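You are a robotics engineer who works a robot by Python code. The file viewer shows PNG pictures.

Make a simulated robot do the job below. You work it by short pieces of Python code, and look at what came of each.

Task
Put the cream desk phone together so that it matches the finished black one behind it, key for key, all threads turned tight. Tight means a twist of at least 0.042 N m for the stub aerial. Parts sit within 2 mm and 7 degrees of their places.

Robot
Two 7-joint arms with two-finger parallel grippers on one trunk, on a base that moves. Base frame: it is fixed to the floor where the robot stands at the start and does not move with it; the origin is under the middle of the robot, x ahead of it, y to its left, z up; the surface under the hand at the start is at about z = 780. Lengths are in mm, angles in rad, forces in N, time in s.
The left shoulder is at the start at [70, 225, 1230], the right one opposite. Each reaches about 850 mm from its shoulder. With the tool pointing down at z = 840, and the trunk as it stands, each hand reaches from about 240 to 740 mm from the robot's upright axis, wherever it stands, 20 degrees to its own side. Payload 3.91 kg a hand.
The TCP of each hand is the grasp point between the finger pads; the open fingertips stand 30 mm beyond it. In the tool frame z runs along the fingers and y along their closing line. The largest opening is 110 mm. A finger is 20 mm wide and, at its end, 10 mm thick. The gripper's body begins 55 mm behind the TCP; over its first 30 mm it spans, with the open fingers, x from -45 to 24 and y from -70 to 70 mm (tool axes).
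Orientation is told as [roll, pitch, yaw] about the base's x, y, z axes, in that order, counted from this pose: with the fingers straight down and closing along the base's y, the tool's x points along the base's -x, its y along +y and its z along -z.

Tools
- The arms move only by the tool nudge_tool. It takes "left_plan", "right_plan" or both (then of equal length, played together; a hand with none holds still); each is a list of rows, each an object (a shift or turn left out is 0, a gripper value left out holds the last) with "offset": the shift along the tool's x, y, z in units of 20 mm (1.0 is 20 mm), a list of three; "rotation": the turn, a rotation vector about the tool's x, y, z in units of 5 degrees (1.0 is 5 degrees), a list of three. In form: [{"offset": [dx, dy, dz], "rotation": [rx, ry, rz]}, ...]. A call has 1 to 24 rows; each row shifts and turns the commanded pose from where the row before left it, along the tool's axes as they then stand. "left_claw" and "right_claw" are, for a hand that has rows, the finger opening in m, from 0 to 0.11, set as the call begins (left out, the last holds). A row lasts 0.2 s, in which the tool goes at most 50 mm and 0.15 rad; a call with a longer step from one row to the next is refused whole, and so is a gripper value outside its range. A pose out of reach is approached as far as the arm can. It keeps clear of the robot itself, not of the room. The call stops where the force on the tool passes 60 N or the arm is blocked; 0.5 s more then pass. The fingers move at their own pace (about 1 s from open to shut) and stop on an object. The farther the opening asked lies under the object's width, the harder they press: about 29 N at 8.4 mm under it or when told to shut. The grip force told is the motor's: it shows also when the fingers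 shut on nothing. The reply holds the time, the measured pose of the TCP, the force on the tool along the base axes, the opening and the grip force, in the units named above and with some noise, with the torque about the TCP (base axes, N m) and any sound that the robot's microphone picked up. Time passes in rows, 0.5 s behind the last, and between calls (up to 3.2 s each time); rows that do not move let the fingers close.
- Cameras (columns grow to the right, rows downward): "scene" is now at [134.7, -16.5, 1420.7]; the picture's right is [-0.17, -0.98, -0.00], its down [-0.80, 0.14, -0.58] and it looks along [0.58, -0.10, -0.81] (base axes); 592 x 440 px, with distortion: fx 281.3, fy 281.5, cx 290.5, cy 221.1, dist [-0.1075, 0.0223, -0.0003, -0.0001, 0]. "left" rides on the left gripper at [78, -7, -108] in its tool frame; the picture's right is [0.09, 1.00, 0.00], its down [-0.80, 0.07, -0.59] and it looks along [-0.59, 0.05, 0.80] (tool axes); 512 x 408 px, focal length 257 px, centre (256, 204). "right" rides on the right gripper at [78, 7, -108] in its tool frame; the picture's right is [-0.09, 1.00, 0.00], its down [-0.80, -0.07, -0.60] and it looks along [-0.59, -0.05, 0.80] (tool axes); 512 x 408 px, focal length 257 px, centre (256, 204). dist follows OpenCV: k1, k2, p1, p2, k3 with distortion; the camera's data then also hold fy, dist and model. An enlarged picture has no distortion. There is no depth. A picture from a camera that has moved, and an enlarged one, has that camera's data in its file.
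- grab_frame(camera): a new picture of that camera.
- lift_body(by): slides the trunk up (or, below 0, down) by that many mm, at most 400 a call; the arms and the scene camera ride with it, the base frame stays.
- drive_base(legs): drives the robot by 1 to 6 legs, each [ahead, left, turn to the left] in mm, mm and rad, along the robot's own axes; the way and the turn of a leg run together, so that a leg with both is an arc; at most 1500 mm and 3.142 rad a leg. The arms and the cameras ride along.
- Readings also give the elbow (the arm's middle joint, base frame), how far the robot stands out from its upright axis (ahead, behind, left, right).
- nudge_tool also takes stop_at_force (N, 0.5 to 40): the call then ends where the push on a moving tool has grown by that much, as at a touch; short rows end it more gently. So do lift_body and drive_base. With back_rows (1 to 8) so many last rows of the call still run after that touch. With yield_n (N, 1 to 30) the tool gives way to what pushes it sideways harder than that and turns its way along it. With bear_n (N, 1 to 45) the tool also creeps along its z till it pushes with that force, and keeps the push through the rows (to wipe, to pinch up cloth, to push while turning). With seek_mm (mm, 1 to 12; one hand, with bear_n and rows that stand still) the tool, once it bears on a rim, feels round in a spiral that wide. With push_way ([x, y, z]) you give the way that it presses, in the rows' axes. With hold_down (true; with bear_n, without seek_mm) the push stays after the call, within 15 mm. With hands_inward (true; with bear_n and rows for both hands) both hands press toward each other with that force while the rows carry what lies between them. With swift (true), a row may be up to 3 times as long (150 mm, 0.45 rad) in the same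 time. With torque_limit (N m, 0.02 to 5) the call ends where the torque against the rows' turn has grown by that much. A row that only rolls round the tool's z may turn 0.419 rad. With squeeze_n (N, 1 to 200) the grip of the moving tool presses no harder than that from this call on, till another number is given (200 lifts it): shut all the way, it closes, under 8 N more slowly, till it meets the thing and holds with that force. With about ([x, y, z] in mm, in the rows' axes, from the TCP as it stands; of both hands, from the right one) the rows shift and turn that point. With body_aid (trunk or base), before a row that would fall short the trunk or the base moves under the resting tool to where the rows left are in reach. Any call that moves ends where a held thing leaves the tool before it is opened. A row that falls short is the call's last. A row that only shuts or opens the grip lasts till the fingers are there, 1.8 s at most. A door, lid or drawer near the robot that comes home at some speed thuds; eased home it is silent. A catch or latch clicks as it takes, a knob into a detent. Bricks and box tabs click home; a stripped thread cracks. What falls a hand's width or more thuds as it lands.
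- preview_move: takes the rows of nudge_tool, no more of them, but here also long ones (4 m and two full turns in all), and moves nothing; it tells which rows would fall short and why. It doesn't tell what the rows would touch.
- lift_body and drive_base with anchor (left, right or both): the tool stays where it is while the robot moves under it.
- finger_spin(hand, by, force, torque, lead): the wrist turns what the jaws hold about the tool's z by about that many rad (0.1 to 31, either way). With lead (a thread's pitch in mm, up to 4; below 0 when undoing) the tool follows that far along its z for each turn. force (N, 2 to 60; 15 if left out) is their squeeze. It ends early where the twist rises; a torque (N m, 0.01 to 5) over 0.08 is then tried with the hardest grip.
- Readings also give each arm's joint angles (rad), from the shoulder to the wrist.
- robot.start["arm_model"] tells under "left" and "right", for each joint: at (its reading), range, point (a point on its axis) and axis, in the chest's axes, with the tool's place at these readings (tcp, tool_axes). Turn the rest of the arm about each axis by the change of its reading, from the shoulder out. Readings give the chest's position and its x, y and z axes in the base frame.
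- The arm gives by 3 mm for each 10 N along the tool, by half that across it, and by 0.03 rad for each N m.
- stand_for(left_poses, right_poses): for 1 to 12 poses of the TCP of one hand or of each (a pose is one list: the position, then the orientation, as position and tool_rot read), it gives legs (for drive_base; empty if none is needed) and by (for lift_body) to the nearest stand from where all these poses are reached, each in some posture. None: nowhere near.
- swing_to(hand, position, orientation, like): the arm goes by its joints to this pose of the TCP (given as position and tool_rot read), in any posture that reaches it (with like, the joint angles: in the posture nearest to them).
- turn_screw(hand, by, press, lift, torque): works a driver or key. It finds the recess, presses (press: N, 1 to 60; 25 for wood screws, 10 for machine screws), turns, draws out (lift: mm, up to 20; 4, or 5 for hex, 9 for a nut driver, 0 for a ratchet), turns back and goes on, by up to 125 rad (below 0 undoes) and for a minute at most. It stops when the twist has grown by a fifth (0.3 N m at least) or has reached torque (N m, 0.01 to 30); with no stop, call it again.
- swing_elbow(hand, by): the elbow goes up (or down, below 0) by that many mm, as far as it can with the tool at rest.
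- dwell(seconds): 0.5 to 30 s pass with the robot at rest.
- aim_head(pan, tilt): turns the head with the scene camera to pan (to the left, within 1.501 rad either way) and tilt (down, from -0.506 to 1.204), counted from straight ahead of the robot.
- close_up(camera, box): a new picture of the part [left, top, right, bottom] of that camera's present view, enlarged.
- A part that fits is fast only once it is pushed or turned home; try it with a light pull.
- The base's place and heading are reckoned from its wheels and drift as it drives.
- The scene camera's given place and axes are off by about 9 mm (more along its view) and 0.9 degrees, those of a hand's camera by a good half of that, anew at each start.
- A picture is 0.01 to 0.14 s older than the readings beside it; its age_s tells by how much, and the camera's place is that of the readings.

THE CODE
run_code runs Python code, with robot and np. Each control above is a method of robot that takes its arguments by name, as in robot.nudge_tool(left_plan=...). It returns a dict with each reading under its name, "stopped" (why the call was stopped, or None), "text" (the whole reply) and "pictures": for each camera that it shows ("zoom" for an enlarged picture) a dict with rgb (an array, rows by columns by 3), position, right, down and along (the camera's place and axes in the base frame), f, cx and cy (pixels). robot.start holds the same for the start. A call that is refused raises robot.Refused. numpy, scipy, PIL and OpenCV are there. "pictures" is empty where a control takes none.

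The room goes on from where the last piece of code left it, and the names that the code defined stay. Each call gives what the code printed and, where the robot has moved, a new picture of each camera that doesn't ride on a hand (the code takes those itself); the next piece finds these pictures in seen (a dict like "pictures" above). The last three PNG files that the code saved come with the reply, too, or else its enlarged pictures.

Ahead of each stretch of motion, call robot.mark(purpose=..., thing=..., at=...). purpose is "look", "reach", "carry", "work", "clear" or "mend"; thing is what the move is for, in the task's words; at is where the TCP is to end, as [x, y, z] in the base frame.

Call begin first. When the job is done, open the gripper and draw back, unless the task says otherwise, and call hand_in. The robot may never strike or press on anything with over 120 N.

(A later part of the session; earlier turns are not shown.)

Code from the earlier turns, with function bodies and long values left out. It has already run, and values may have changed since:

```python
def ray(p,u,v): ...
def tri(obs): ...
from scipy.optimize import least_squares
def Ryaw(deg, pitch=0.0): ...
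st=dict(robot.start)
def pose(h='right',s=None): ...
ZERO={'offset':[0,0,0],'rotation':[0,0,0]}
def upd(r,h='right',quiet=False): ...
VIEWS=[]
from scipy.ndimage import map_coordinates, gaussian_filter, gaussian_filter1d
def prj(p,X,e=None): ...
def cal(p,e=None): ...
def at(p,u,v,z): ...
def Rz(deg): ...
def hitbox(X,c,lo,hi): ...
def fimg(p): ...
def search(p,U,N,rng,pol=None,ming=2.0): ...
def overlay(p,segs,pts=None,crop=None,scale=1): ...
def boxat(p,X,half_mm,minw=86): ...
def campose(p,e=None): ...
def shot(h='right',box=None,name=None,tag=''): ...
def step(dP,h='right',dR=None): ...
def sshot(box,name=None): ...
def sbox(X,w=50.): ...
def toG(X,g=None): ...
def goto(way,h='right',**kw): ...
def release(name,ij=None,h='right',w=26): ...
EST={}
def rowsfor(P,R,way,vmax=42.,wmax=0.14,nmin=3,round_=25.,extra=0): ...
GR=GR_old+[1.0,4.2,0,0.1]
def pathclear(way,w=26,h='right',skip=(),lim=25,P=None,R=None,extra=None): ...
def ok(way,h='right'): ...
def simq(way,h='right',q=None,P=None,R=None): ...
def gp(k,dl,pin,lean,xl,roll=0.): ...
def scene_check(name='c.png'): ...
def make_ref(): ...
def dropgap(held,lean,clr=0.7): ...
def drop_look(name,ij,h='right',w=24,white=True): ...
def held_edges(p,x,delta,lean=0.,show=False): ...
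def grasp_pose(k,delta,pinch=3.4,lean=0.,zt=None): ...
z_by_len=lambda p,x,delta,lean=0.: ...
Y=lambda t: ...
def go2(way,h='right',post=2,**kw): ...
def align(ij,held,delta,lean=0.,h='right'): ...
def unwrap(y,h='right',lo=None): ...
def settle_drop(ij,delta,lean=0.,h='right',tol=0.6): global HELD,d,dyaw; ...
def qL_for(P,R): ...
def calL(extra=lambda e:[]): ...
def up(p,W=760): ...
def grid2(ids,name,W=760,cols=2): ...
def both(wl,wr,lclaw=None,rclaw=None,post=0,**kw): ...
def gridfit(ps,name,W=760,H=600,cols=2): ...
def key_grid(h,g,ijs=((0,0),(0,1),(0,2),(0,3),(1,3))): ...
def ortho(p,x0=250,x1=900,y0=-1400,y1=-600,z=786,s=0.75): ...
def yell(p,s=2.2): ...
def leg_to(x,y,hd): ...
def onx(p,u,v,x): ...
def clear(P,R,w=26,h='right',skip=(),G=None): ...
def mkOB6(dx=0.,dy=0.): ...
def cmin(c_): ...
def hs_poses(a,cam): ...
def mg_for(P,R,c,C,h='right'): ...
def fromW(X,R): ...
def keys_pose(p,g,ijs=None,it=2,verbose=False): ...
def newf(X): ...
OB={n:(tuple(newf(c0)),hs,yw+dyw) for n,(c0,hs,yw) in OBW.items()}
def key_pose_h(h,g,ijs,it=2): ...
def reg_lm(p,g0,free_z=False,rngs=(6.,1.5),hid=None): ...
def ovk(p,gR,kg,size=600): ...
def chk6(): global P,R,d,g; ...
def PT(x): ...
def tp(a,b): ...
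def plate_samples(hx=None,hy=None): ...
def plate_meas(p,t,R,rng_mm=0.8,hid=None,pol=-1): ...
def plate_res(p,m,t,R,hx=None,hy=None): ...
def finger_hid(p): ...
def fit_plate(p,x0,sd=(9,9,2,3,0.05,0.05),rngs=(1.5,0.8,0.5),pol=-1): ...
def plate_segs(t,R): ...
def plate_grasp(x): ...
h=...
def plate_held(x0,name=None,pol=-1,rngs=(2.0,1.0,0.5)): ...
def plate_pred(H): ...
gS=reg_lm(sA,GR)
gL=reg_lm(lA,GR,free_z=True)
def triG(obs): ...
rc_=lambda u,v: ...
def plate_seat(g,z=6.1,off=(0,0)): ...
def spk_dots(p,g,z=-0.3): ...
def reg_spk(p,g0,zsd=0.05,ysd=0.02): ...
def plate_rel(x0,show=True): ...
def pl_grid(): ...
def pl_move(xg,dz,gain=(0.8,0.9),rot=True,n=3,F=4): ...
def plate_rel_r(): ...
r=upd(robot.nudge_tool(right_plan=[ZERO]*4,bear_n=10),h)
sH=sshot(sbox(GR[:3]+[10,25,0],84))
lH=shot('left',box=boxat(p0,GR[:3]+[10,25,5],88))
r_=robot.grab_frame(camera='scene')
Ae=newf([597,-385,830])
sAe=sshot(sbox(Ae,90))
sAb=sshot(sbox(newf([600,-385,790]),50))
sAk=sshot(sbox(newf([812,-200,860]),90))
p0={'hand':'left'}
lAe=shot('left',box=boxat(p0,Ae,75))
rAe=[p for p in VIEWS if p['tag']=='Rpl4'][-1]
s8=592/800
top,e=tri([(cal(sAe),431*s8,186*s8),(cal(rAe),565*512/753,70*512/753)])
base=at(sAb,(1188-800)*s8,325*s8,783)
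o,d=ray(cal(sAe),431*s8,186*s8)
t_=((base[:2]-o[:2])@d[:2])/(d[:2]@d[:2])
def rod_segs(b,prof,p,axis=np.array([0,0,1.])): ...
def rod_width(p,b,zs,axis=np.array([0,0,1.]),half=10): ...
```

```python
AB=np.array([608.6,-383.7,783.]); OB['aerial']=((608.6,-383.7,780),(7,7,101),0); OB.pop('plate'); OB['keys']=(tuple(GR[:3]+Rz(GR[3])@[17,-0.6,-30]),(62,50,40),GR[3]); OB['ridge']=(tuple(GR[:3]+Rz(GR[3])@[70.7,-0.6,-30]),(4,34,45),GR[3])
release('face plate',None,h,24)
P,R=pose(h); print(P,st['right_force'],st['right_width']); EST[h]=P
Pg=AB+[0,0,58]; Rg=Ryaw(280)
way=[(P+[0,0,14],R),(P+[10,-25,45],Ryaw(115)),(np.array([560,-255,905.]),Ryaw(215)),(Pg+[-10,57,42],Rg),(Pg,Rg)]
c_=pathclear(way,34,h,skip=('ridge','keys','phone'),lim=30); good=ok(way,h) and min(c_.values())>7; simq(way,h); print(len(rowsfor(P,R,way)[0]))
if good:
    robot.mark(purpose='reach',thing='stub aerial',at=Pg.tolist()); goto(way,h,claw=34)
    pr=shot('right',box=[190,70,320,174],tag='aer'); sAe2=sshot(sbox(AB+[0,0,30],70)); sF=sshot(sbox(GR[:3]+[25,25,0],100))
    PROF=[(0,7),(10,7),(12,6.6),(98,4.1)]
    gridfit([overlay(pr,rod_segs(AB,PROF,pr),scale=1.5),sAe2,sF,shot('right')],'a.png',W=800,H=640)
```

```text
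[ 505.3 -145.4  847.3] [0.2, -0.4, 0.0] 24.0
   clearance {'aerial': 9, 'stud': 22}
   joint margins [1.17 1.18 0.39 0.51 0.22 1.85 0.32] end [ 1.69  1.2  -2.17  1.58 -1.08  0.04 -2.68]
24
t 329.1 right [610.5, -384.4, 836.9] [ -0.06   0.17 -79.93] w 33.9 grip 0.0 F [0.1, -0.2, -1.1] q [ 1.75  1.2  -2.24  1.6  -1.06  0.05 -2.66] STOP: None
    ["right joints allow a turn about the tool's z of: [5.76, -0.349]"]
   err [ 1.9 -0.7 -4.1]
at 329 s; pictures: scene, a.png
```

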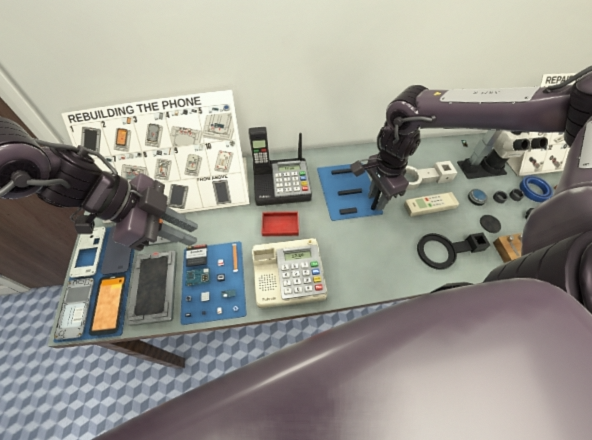

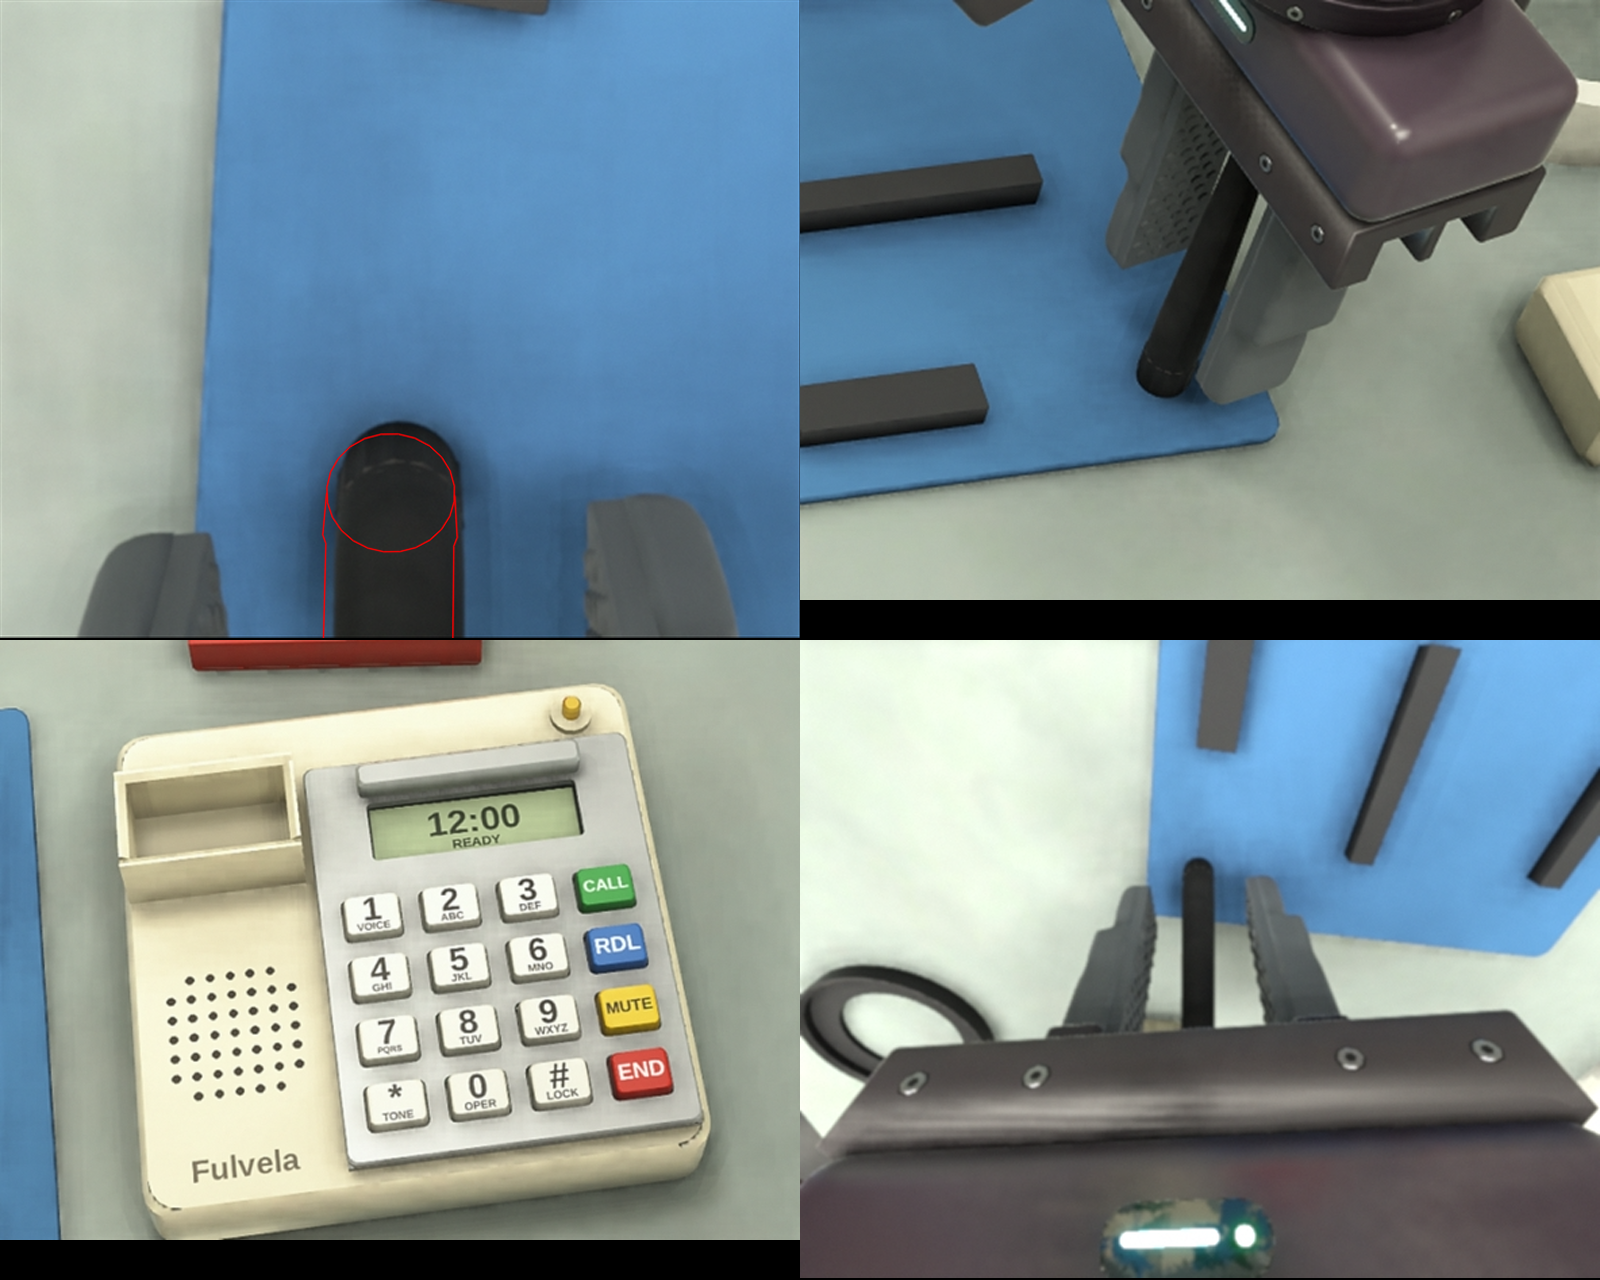

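```python
def rod_pts(b,axis,p,zs,arc=True,prof=None):
    prof=np.array(prof or PROF,float); c=campose(p)[0]; X=[];N=[]
    for z in zs:
        C_=b+axis*z; r=np.interp(z,prof[:,0],prof[:,1]); u=c-C_; u-=axis*(u@axis); D=np.linalg.norm(u); u/=D; v=np.cross(axis,u); ca=r/D; sa=np.sqrt(1-ca*ca)
        for s in(1,-1): n=ca*u+s*sa*v; X.append(C_+r*n); N.append(n)
    if arc:
        u=c-b; u-=axis*(u@axis); u/=np.linalg.norm(u); v=np.cross(axis,u)
        for a_ in np.radians(np.linspace(-65,65,14)): n=np.cos(a_)*u+np.sin(a_)*v; X.append(b+prof[0,1]*n); N.append(n)
    return np.array(X),np.array(N)
def rod_meas(p,b,axis,zs,rng_mm,arc=True):
    X,N=rod_pts(b,axis,p,zs,arc); U=prj(p,X); ns=2*len(zs); T=np.cross(N,axis); T[:ns]=axis; t=prj(p,X+T*0.5)-U; n=np.stack([-t[:,1],t[:,0]],1); n/=np.linalg.norm(n,axis=1)[:,None]
    dn=((prj(p,X+N)-U)*n).sum(1); n*=np.sign(dn)[:,None]; sc=p['f']/((b-campose(p)[0])@campose(p)[1][:,2])
    q=dict(p); q.pop('_f',None); q['rgb']=(np.log(np.asarray(p['rgb']).astype(np.float32)+15)*60)
    M,okk=search(q,U,n,max(2,rng_mm*sc),pol=np.ones(len(U)),ming=2); return okk,M,n,sc
def rod_res(p,m,b,axis,zs,bias=0.,arc=True):
    X,_=rod_pts(b,axis,p,zs,arc); return (((prj(p,X)-m[1])*m[2]).sum(1)/m[3]+bias)[m[0]]
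zs=[3,7,15,20,25,30,40,50]; b=AB.copy(); ez=np.array([0,0,1.]); pr=shot('right',box=[205,125,305,205],tag='aer')
for rg in(2.5,0.8,0.5):
    m=rod_meas(pr,b,ez,zs,rg); s=least_squares(lambda x:rod_res(pr,m,np.r_[x[:2],783],ez,zs,x[2]),np.r_[b[:2],0],loss='soft_l1',f_scale=0.1); b[:2]=s.x[:2]
P,R=pose(h); print(s.x.round(2),np.abs(s.fun).mean().round(3),m[0].sum(),'in tool',(R.T@(b-P)).round(2))
bs=AB.copy(); zs2=[3,7,15,20,25,30]
for rg in(2.,0.8,0.5):
    m2=rod_meas(sAe2,bs,ez,zs2,rg); s=least_squares(lambda x:rod_res(sAe2,m2,np.r_[x[:2],783],ez,zs2,x[2]),np.r_[bs[:2],0],loss='soft_l1',f_scale=0.1); bs[:2]=s.x[:2]
print('scene',s.x.round(2))
w=st['right_width']; Ps_=bs-R@(R.T@(b-P)); tips=[Ps_+R@[sx*9.71,s_*(w/2+0.78),30] for s_ in(1,-1) for sx in(1,-1)]
gridfit([overlay(pr,rod_segs(b,PROF,pr),m[1][m[0]],scale=1.5),overlay(sAe2,rod_segs(bs,PROF,sAe2)+[(tips[0],tips[1]),(tips[2],tips[3]),(tips[0],tips[0]+[0,0,30]),(tips[2],tips[2]+[0,0,30]),(tips[3],tips[3]+[0,0,30])],None,crop=(280,220,130),scale=3)],'a.png',W=800,H=780)
```

```text
[ 609.5  -382.3    -0.09] 0.104 30 in tool [ 2.08 -0.56 53.91]
scene [ 608.63 -383.17   -0.13]
at 329 s; pictures: a.png
```

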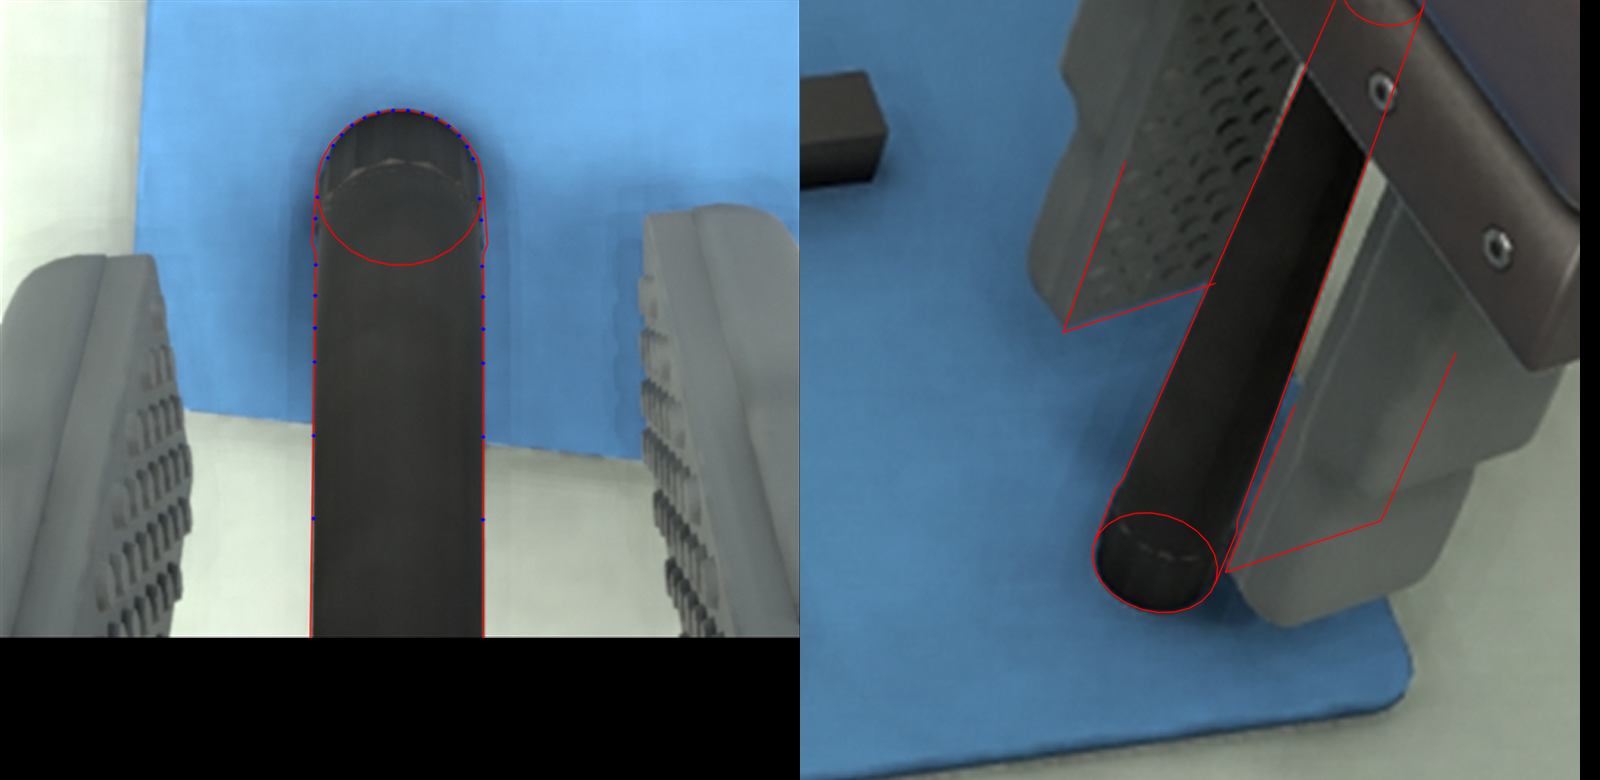

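```python
def rod_in_tool(b0,z=783.):
    pr=shot('right',box=[205,115,305,195],tag='aer'); b=np.array(b0,float); b[2]=z
    for rg in(2.5,0.8,0.5):
        m=rod_meas(pr,b,ez,zs,rg); s=least_squares(lambda x:rod_res(pr,m,np.r_[x[:2],z],ez,zs,x[2]),np.r_[b[:2],0],loss='soft_l1',f_scale=0.1); b[:2]=s.x[:2]
    P,R=pose('right'); x=R.T@(b-P); print('   rod',b.round(2),'in tool',x.round(2),m[0].sum()); return b,x,overlay(pr,rod_segs(b,PROF,pr),m[1][m[0]],scale=1.5)
r=upd(robot.nudge_tool(right_plan=[step(R@[1.9,-0.45,-2.0],h),ZERO]),h)
b,xa,im=rod_in_tool(b); sAe2=sshot(sbox(AB+[0,0,30],50)); P,R=pose(h); Ps_=bs-R@xa; tips=[Ps_+R@[sx*9.71,s_*(w/2+0.78),30] for s_ in(1,-1) for sx in(1,-1)]
gridfit([im,overlay(sAe2,rod_segs(bs,PROF,sAe2)+[(tips[0],tips[1]),(tips[2],tips[3]),(tips[0],tips[0]+[0,0,30]),(tips[2],tips[2]+[0,0,30])],None,crop=(280,220,180),scale=2.2)],'a.png',W=800,H=780)
```

```text
t 329.6 right [608.8, -382.5, 839.5] [ -0.06   0.17 -79.93] w 33.9 grip 0.0 F [-1.0, 0.1, -0.1] q [ 1.75  1.2  -2.24  1.61 -1.07  0.05 -2.66] STOP: None
    ["right joints allow a turn about the tool's z of: [5.76, -0.349]"]
   rod [ 608.93 -382.65  783.  ] in tool [-0.34  0.16 56.5 ] 30
at 330 s; pictures: scene, a.png
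```

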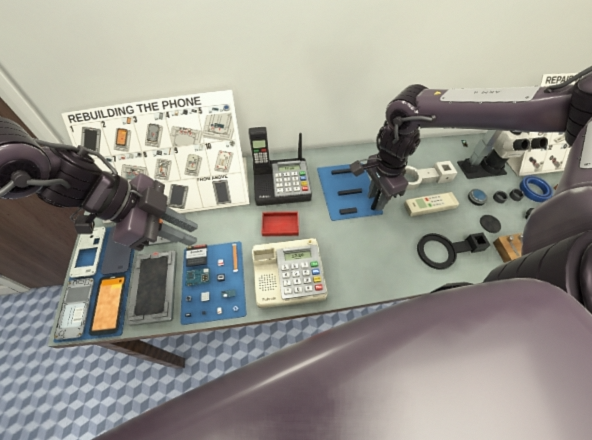

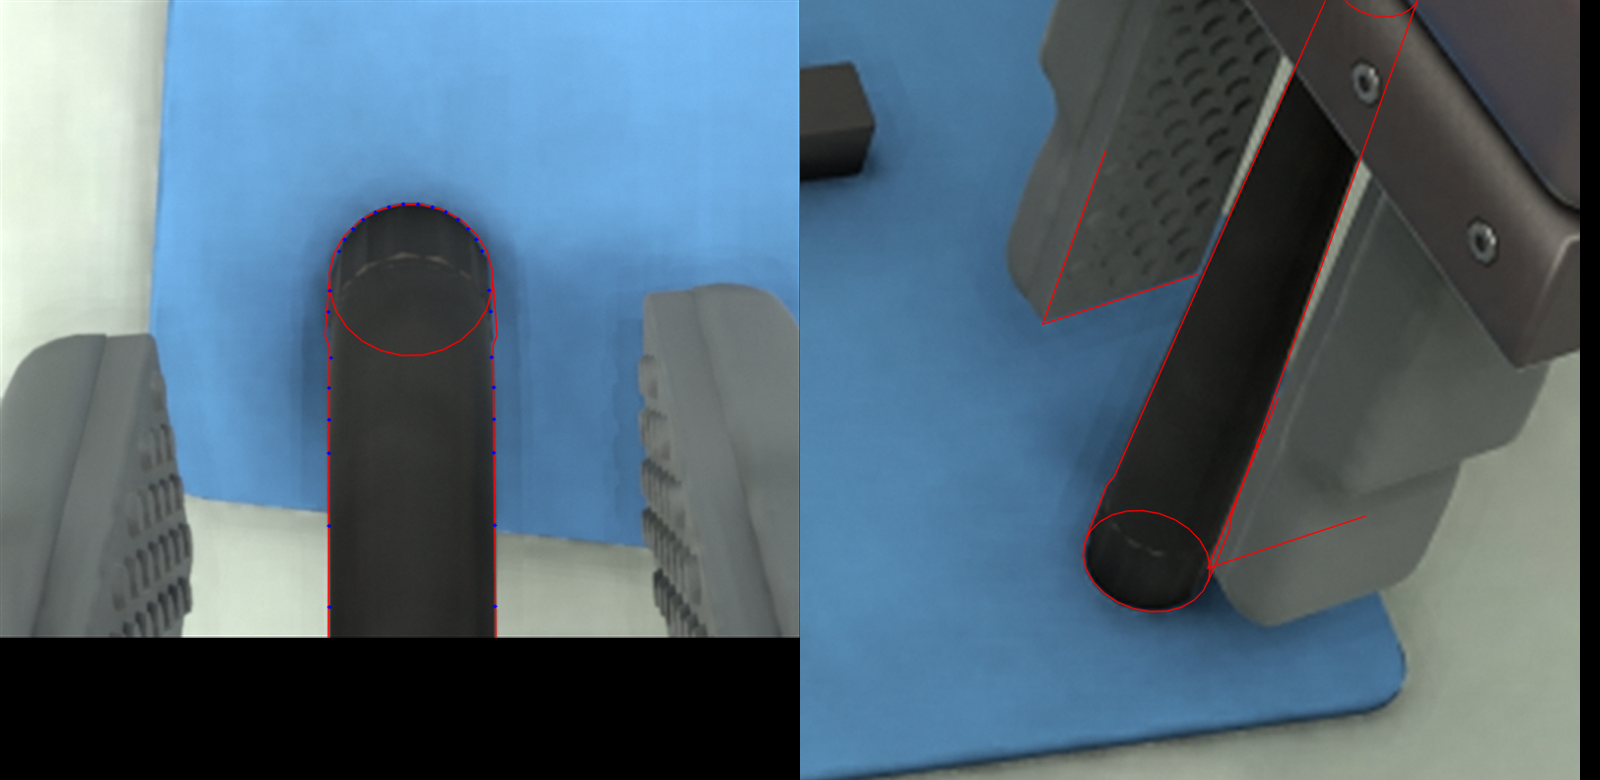

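```python
r=upd(robot.nudge_tool(right_plan=[ZERO],right_claw=0.0,squeeze_n=16),h)
b,xa2,im=rod_in_tool(b); HA=np.array([0.5*(xa[0]+xa2[0]),0,0.5*(xa[2]+xa2[2])]); print(HA)
STG=np.array([89.95,-35.35,8.5]); ST=GR[:3]+Rz(GR[3])@STG; Rs=Ryaw(336); Ph=ST+[0,0,9]-Rs@HA; P,R=pose(h); EST[h]=P
OB.pop('aerial',None)
way=[(P+[0,0,22],R),(np.array([570,-285,897.]),Ryaw(303)),(Ph+[0,0,14],Rs),(Ph,Rs)]
c_=pathclear(way,12,h,lim=30,extra=np.array([HA+[7*np.cos(a_),7*np.sin(a_),0] for a_ in np.arange(0,6.3,0.5)])); good=ok(way,h) and 10<st['right_width']<14; simq(way,h)
if good:
    robot.mark(purpose='carry',thing='stub aerial',at=(ST+[0,0,-2]-Rs@HA).tolist()); goto(way,h,post=1)
    pr=shot('right',box=[205,90,305,170],tag='aer'); sS=sshot(sbox(ST+[0,0,10],50)); p0={'hand':'left'}; p0['TP'],p0['TR']=pose('left'); lS=shot('left',box=boxat(p0,ST+[0,0,10],40))
    gridfit([pr,sS,lS,shot('right')],'a.png',W=800,H=640)
```

```text
t 331.7 right [608.4, -382.3, 839.4] [ -0.06  -0.06 -79.93] w 11.0 grip 13.9 F [-1.5, -0.6, -0.6] q [ 1.75  1.2  -2.24  1.61 -1.07  0.04 -2.66] STOP: None
    ["right joints allow a turn about the tool's z of: [5.76, -0.349]"]
   rod [ 608.25 -382.49  783.  ] in tool [-0.1  -0.12 56.4 ] 29
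[-0.223  0.    56.45 ]
   clearance {'phone': 17, 'keys': 8, 'stud': 5, 'ridge': 9}
   joint margins [1.04 1.2  0.29 0.49 0.29 1.95 0.11] end [ 1.89  0.8  -2.28  2.01 -1.05  0.01 -2.89]
t 334.3 right [521.8, -180.6, 886.5] [ -0.06   0.11 -23.95] w 11.0 grip 14.3 F [0.5, 0.9, -0.5] q [ 1.8   0.85 -2.14  2.02 -1.15 -0.03 -2.92] STOP: None
    ["right joints allow a turn about the tool's z of: [5.934, -0.175]"]
   err [-0.4   0.38  2.55]
at 334 s; pictures: scene, a.png
```

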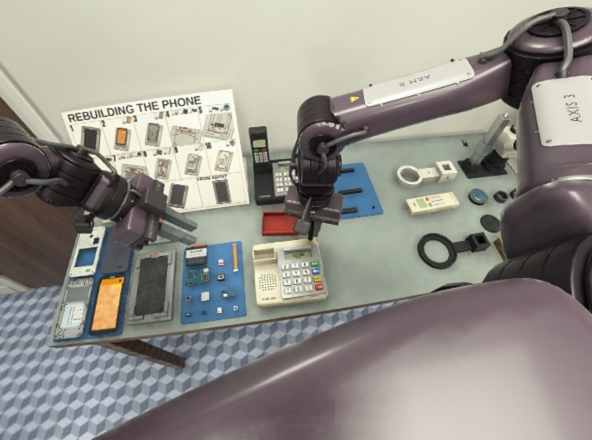

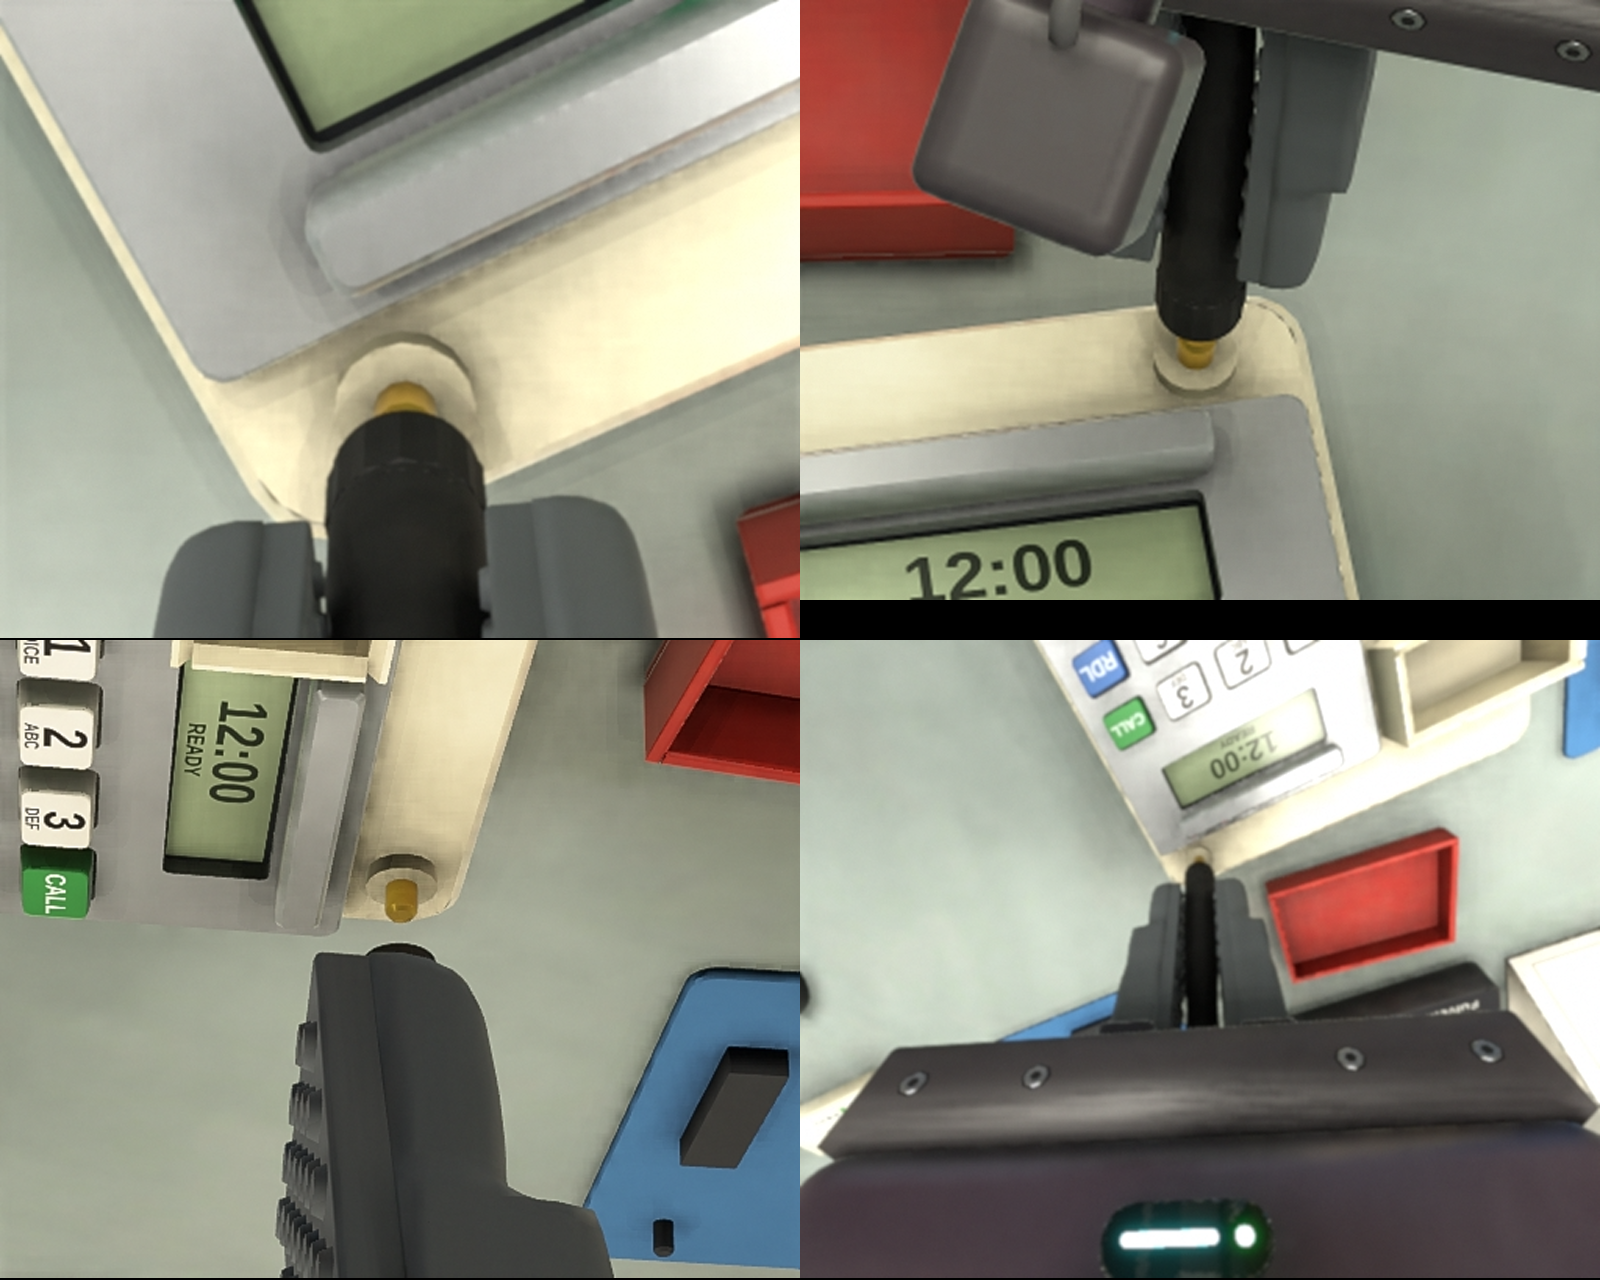

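```python
def circ(c_,r,axis=ez,n=32):
    e1=np.cross(axis,[0.3,1,0]); e1/=np.linalg.norm(e1); e2=np.cross(axis,e1); a_=np.linspace(0,2*np.pi,n+1); C_=c_+r*(np.cos(a_)[:,None]*e1+np.sin(a_)[:,None]*e2); return list(zip(C_[:-1],C_[1:]))
def W_(X,g_): return Rz(g_[3])@np.array(X,float)+g_[:3]
def aer_rel(b0,show=True,zsr=(3,7,15,20),tilt=False):
    sW=sshot(sbox(GR[:3]+[30,10,0],84)); g1=reg_spk(sW,gS,1.,0.2); sS=sshot(sbox(ST+[0,0,10],50))
    p0={'hand':'left'}; p0['TP'],p0['TR']=pose('left'); lW=shot('left',box=boxat(p0,GR[:3]+[10,25,5],88)); g2=reg_spk(lW,gL,1.,0.2); lS=shot('left',box=boxat(p0,ST+[0,0,10],40))
    obs=[(sS,g1,zsr),(lS,g2,())]; b=np.array(b0,float)
    for rg in(2.0,0.8,0.5):
        ms=[]
        for p,g_,zz in obs:
            m=rod_meas(p,W_(b,g_),ez,zz,rg); hid=finger_hid(p)
            if hid is not None:
                X,_=rod_pts(W_(b,g_),ez,p,zz); w_=p['width']; Xt=(X-p['TP'])@p['TR']; cl=(campose(p)[0]-p['TP'])@p['TR']; o=np.zeros(len(X),bool)
                for s in(1,-1): o|=hitbox(Xt,cl,(-10.2,min(s*(w_/2),s*(w_/2+10)),-60),(10.2,max(s*(w_/2),s*(w_/2+10)),30.2))
                m=(m[0]&~o,)+m[1:]
            ms.append(m)
        s=least_squares(lambda x:np.concatenate([rod_res(p,m,W_(x,g_),ez,zz,-0.1)/0.1 for (p,g_,zz),m in zip(obs,ms)]+[(x-b0)/5]),b,loss='soft_l1'); b=s.x
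    print('   aerial base in grid',b.round(2),'offset from stud top',(b-STG).round(2),[int(m[0].sum()) for m in ms],np.abs(s.fun).mean().round(2))
    ims=[overlay(p,rod_segs(W_(b,g_),PROF,p)+circ(W_(STG,g_),2.6)+circ(W_(STG-[0,0,6.6],g_),6.7),m[1][m[0]],crop=tuple(prj(p,W_(STG+[0,0,4],g_)))+(90,),scale=3.5) for (p,g_,zz),m in zip(obs,ms)]
    pr=shot('right',box=[205,100,305,180],tag='aer'); gridfit(ims+[pr],'a.png',W=630,H=630,cols=3); return b
P,R=pose(h); b0=toG(P+R@HA); print(b0.round(2)); ba=aer_rel(b0)
```

```text
[ 89.4  -35.01  20.05]
   spk scene [ 434.87 -140.54  809.55   -3.32] 45 0.009
   spk left [ 434.66 -140.74  810.89   -3.25] 45 0.017
   aerial base in grid [ 89.8  -35.41  18.46] offset from stud top [-0.15 -0.06  9.96] [20, 10] 1.11
at 334 s; pictures: a.png
```

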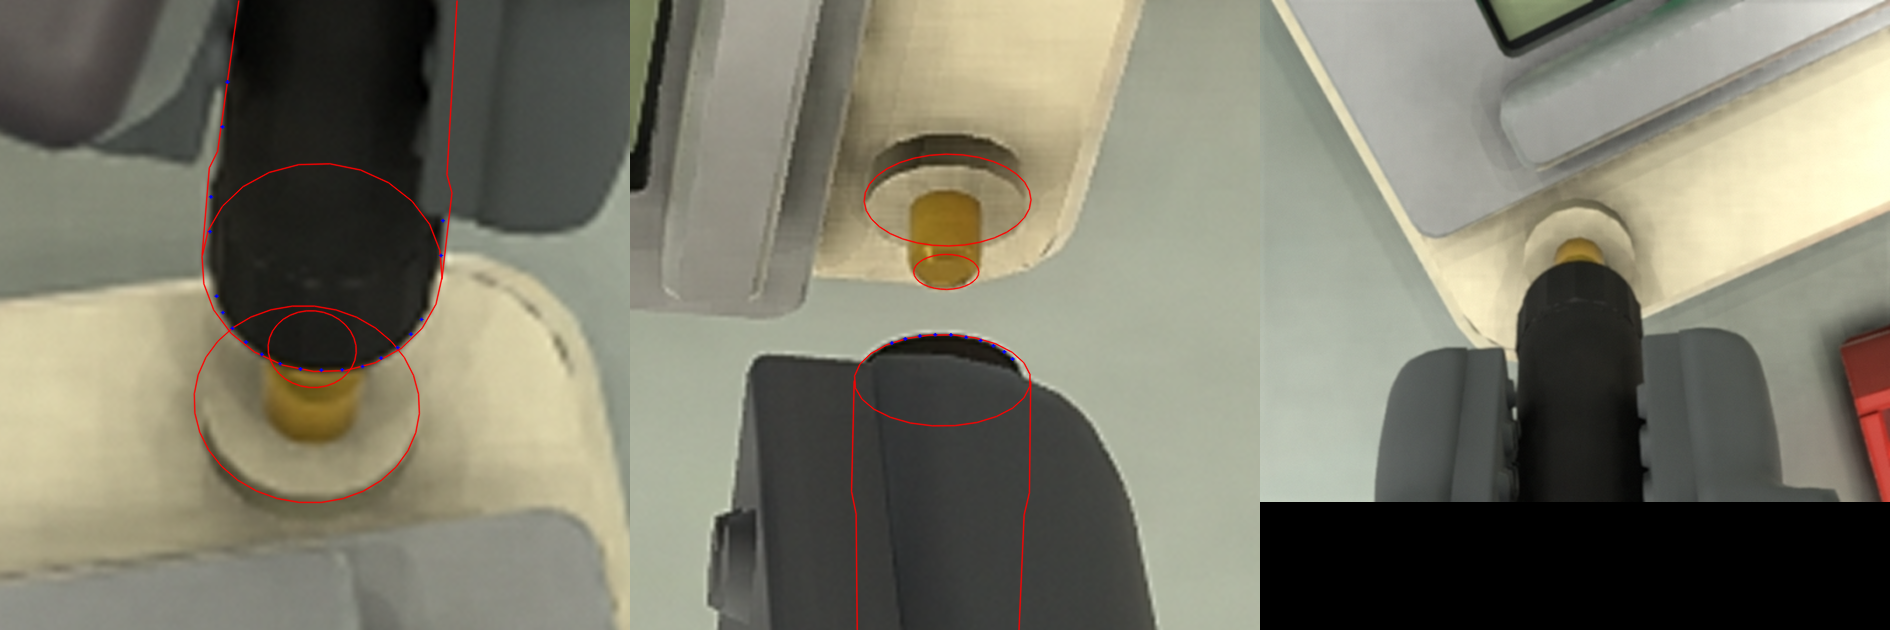

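```python
STG=np.array([89.9,-35.6,8.5]); off=ba-STG
rows=[step(Rz(GR[3])@np.r_[-off[:2]*0.8,-2.0],h)]+[step([0,0,-2.2],h)]*3
r=upd(robot.nudge_tool(right_plan=rows,stop_at_force=2.5),h)
ba=aer_rel(np.r_[STG[:2],ba[2]-8.6])
```

```text
t 335.6 right [521.5, -181.1, 876.5] [ -0.11   0.23 -23.95] w 11.0 grip 14.1 F [-0.7, 0.3, -0.1] q [ 1.77  0.84 -2.16  1.99 -1.12 -0.06 -2.93] STOP: None
    ["right joints allow a turn about the tool's z of: [5.934, -0.175]"]
   spk scene [ 434.96 -140.53  809.46   -3.31] 45 0.011
   spk left [ 435.39 -141.35  810.06   -3.17] 45 0.014
   aerial base in grid [ 89.49 -35.99   9.36] offset from stud top [-0.41 -0.39  0.86] [20, 14] 1.32
at 336 s; pictures: scene, a.png
```

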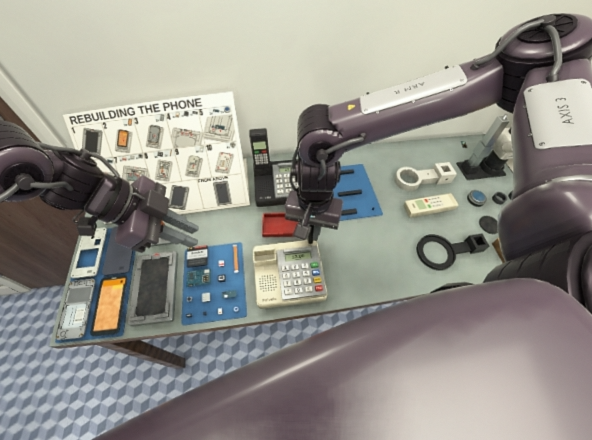

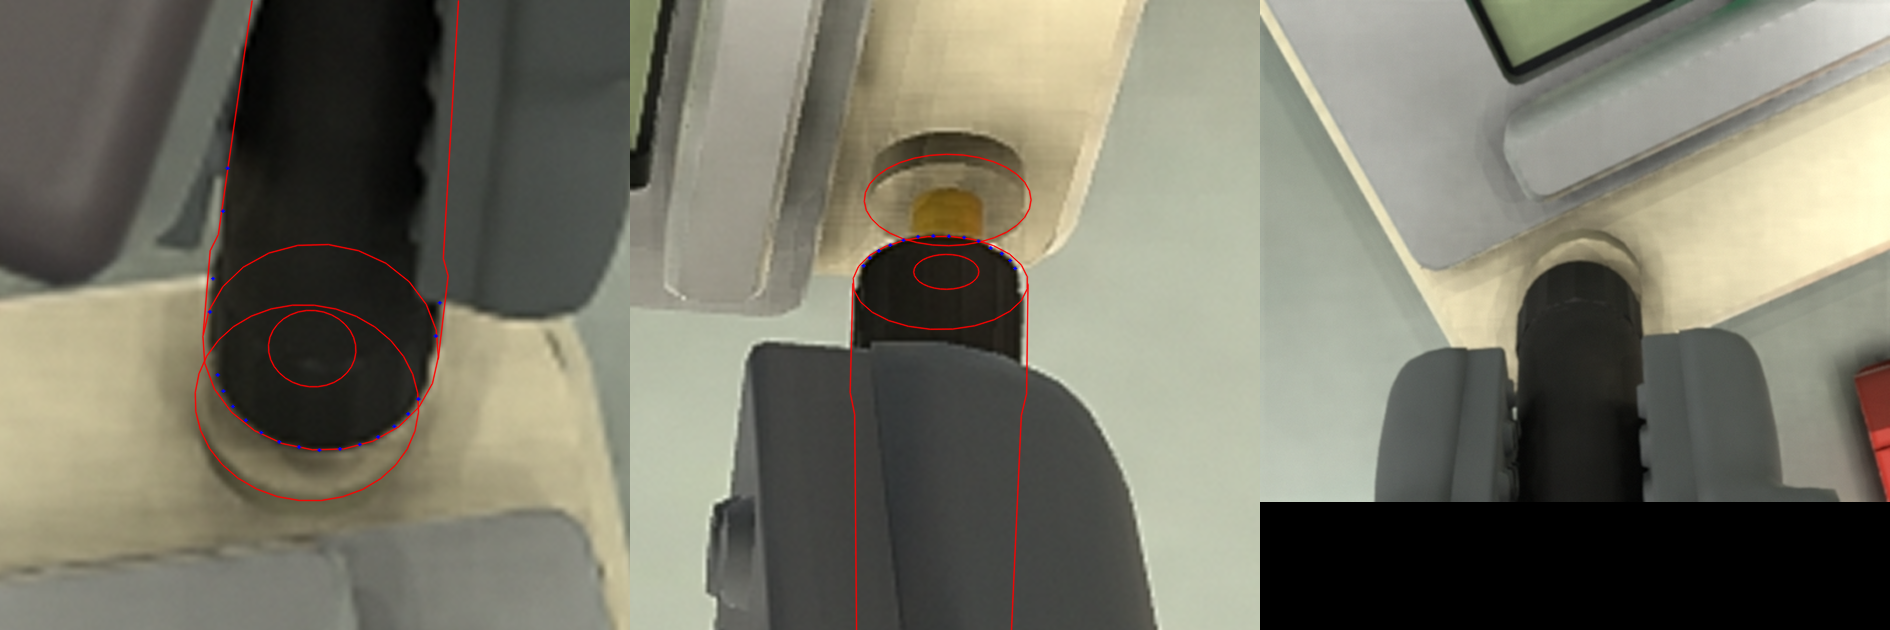

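```python
rows=[step(Rz(GR[3])@[0.4,0.3,-0.4],h)]+[step([0,0,-0.7],h)]*9
r=upd(robot.nudge_tool(right_plan=rows,stop_at_force=2.5),h); print(r['right_torque'])
P,R=pose(h); ba=aer_rel(np.r_[STG[:2],toG(P+R@HA)[2]-0.7])
```

```text
t 337.2 right [523.4, -180.8, 874.5] [ -0.11   0.23 -23.95] w 10.9 grip 14.5 F [0.2, -1.2, -1.7] q [ 1.76  0.84 -2.16  1.98 -1.11 -0.06 -2.93] STOP: stopped in row 6 (right hand): the force on the tool changed by as much as was asked; the commanded pose now lies on the row's line, as far along as the tool got
    ["right joints allow a turn about the tool's z of: [5.934, -0.175]", "stopped in row 6 (right hand): the force on the tool changed by as much as was asked; the commanded pose now lies on the row's line, as far along as the tool got"]
[-0.02, 0.02, -0.02]
   spk scene [ 435.18 -140.53  809.52   -3.22] 45 0.01
   spk left [ 435.06 -140.67  809.82   -3.05] 45 0.014
   aerial base in grid [ 90.01 -35.56   7.11] offset from stud top [ 0.11  0.04 -1.39] [22, 14] 1.34
at 337 s; pictures: scene, a.png
```

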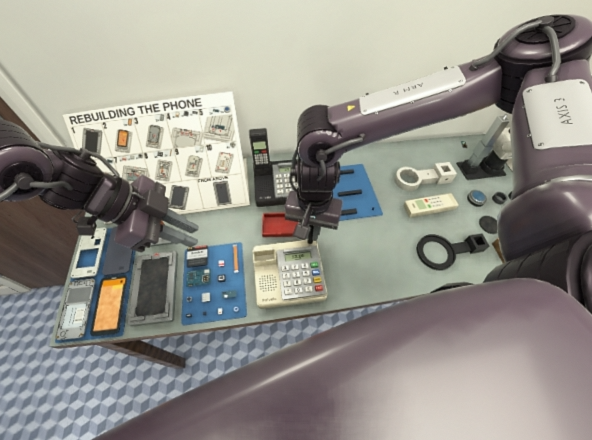

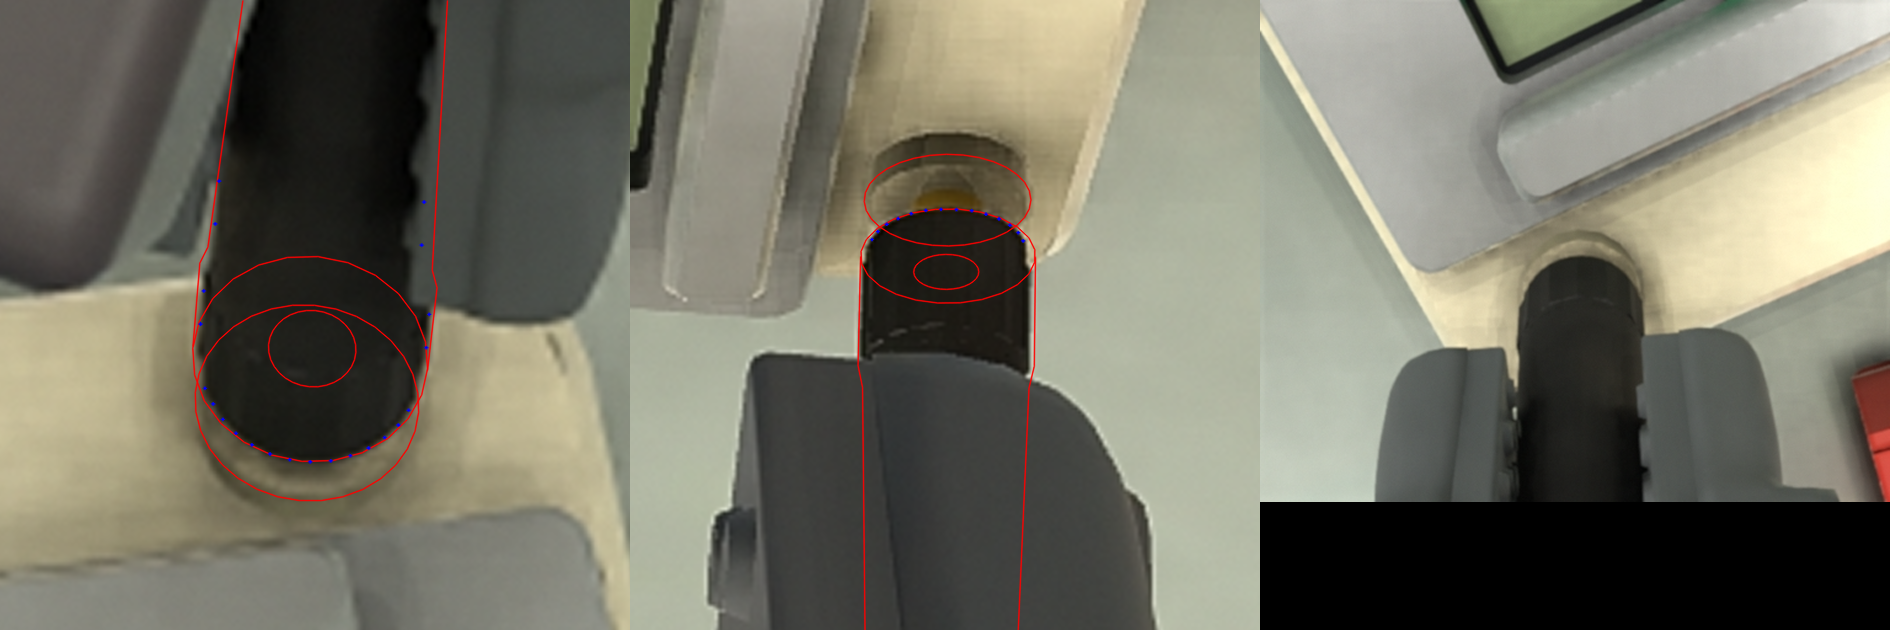

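```python
robot.mark(purpose='work',thing='stub aerial',at=(pose(h)[0]+[0,0,-4]).tolist())
angs=[0.15,0.3]+[0.4]*12+[0.25,0.1]; print(sum(angs))
rows=[{'offset':[0,0,0],'rotation':[0,0,float(np.degrees(a_)/5)]} for a_ in angs]
print(robot.preview_move(right_plan=rows)['text'])
r=upd(robot.nudge_tool(right_plan=rows,bear_n=2,torque_limit=0.08),h); print(r['right_torque'])
sW=sshot(sbox(GR[:3]+[30,10,0],84)); gS=reg_spk(sW,gS,0.3,3.); p0={'hand':'left'}; p0['TP'],p0['TR']=pose('left'); lW=shot('left',box=boxat(p0,GR[:3]+[10,25,5],88)); gL=reg_spk(lW,gL,1.,3.)
ba=aer_rel(ba-[0,0,1])
```

```text
5.6000000000000005
every row is in reach
t 341.2 right [523.4, -180.0, 873.7] [ 0.    0.11 15.07] w 10.9 grip 14.5 F [-0.4, 0.1, 1.3] q [ 1.24  0.93 -1.5   1.93 -1.45 -0.26  2.55] STOP: None
    ["right joints allow a turn about the tool's z of: [0.349, -5.585]"]
[0.01, -0.02, 0.0]
   spk scene [ 434.99 -140.59  809.69   -3.24] 45 0.01
   spk left [ 434.54 -140.52  809.89   -3.18] 45 0.014
   spk scene [ 435.07 -140.58  809.48   -3.24] 45 0.01
   spk left [ 434.53 -140.53  809.88   -3.18] 45 0.014
   aerial base in grid [ 90.01 -35.58   6.13] offset from stud top [ 0.11  0.02 -2.37] [18, 14] 1.08
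at 341 s; pictures: scene, a.png
```

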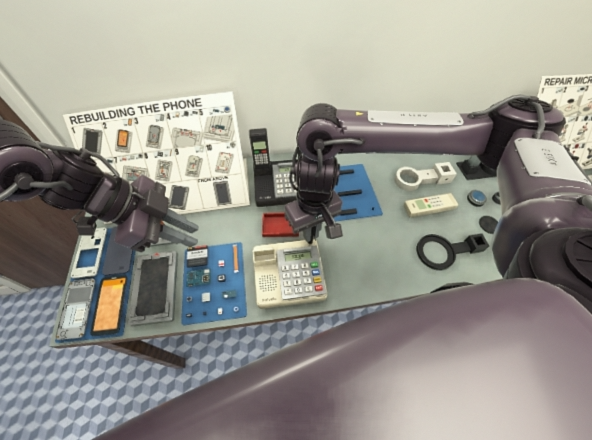

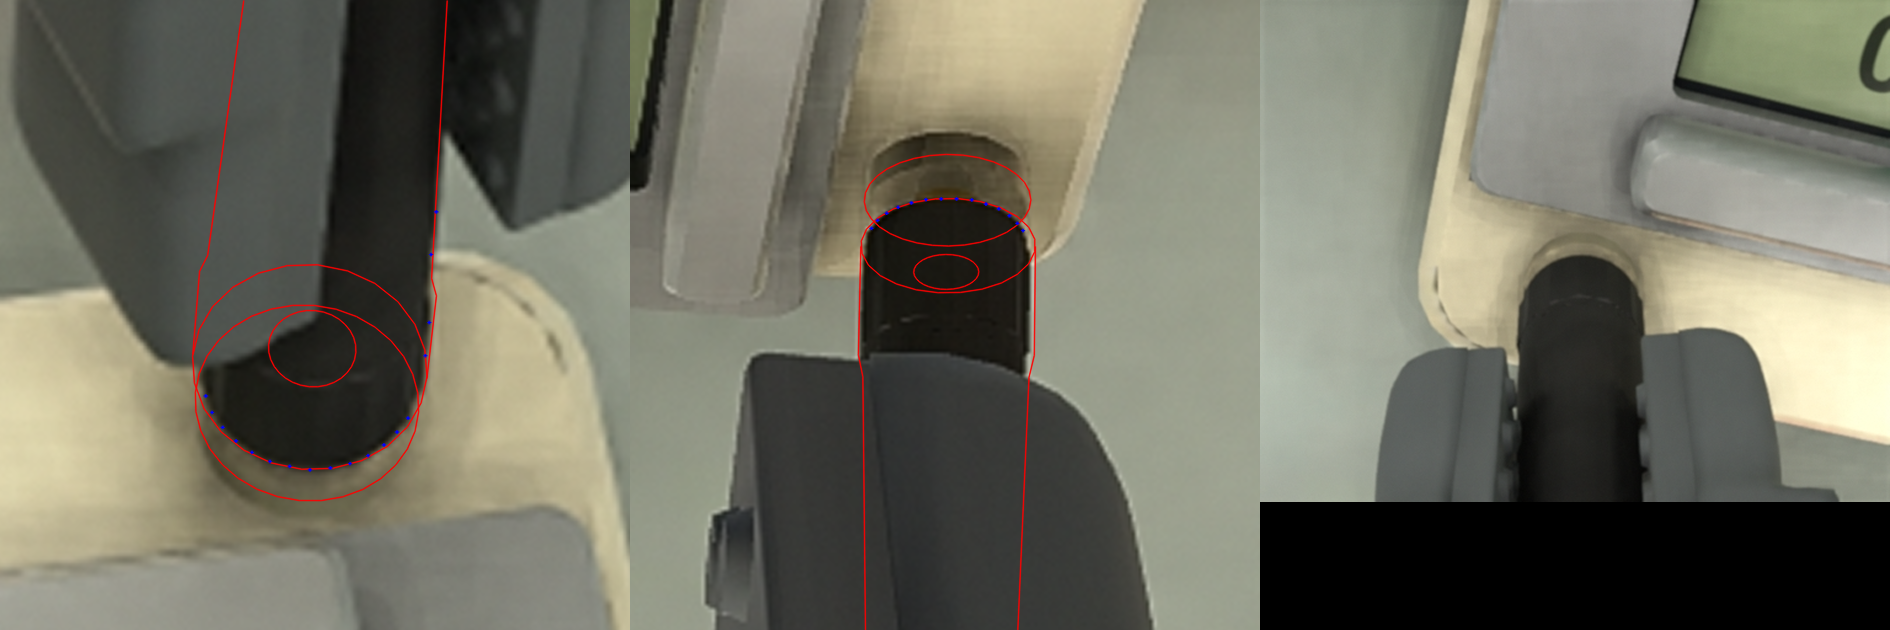

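```python
r=robot.finger_spin(hand='right',by=24,force=12,torque=0.06,lead=1.0); upd(r,h); print(r['right_torque']); EST.clear()
sW=sshot(sbox(GR[:3]+[30,10,0],84)); gS=reg_spk(sW,gS,0.3,3.); p0={'hand':'left'}; p0['TP'],p0['TR']=pose('left'); lW=shot('left',box=boxat(p0,GR[:3]+[10,25,5],88)); gL=reg_spk(lW,gL,1.,3.)
sS=sshot(sbox(ST+[0,0,10],50)); lS=shot('left',box=boxat(p0,ST+[0,0,10],40)); pr=shot('right',box=[205,100,305,180],tag='aer'); gridfit([sS,lS,pr,sW],'a.png',W=800,H=640)
```

```text
t 397.1 right [524.8, -181.9, 868.9] [  0.69   0.17 -13.69] w 10.9 grip 10.7 F [-1.7, 2.9, 1.4] q [ 1.19  0.94 -1.46  1.92 -1.44 -0.28  3.02] STOP: the arm has no room for the strokes
    ['fingers rolled: 6.056', 'strokes: 9', 'stopped: the arm has no room for the strokes']
[0.0, 0.09, 0.0]
   spk scene [ 435.17 -140.63  809.58   -3.24] 45 0.009
   spk left [ 435.7  -140.96  809.53   -3.18] 45 0.015
at 397 s; pictures: scene, a.png
```

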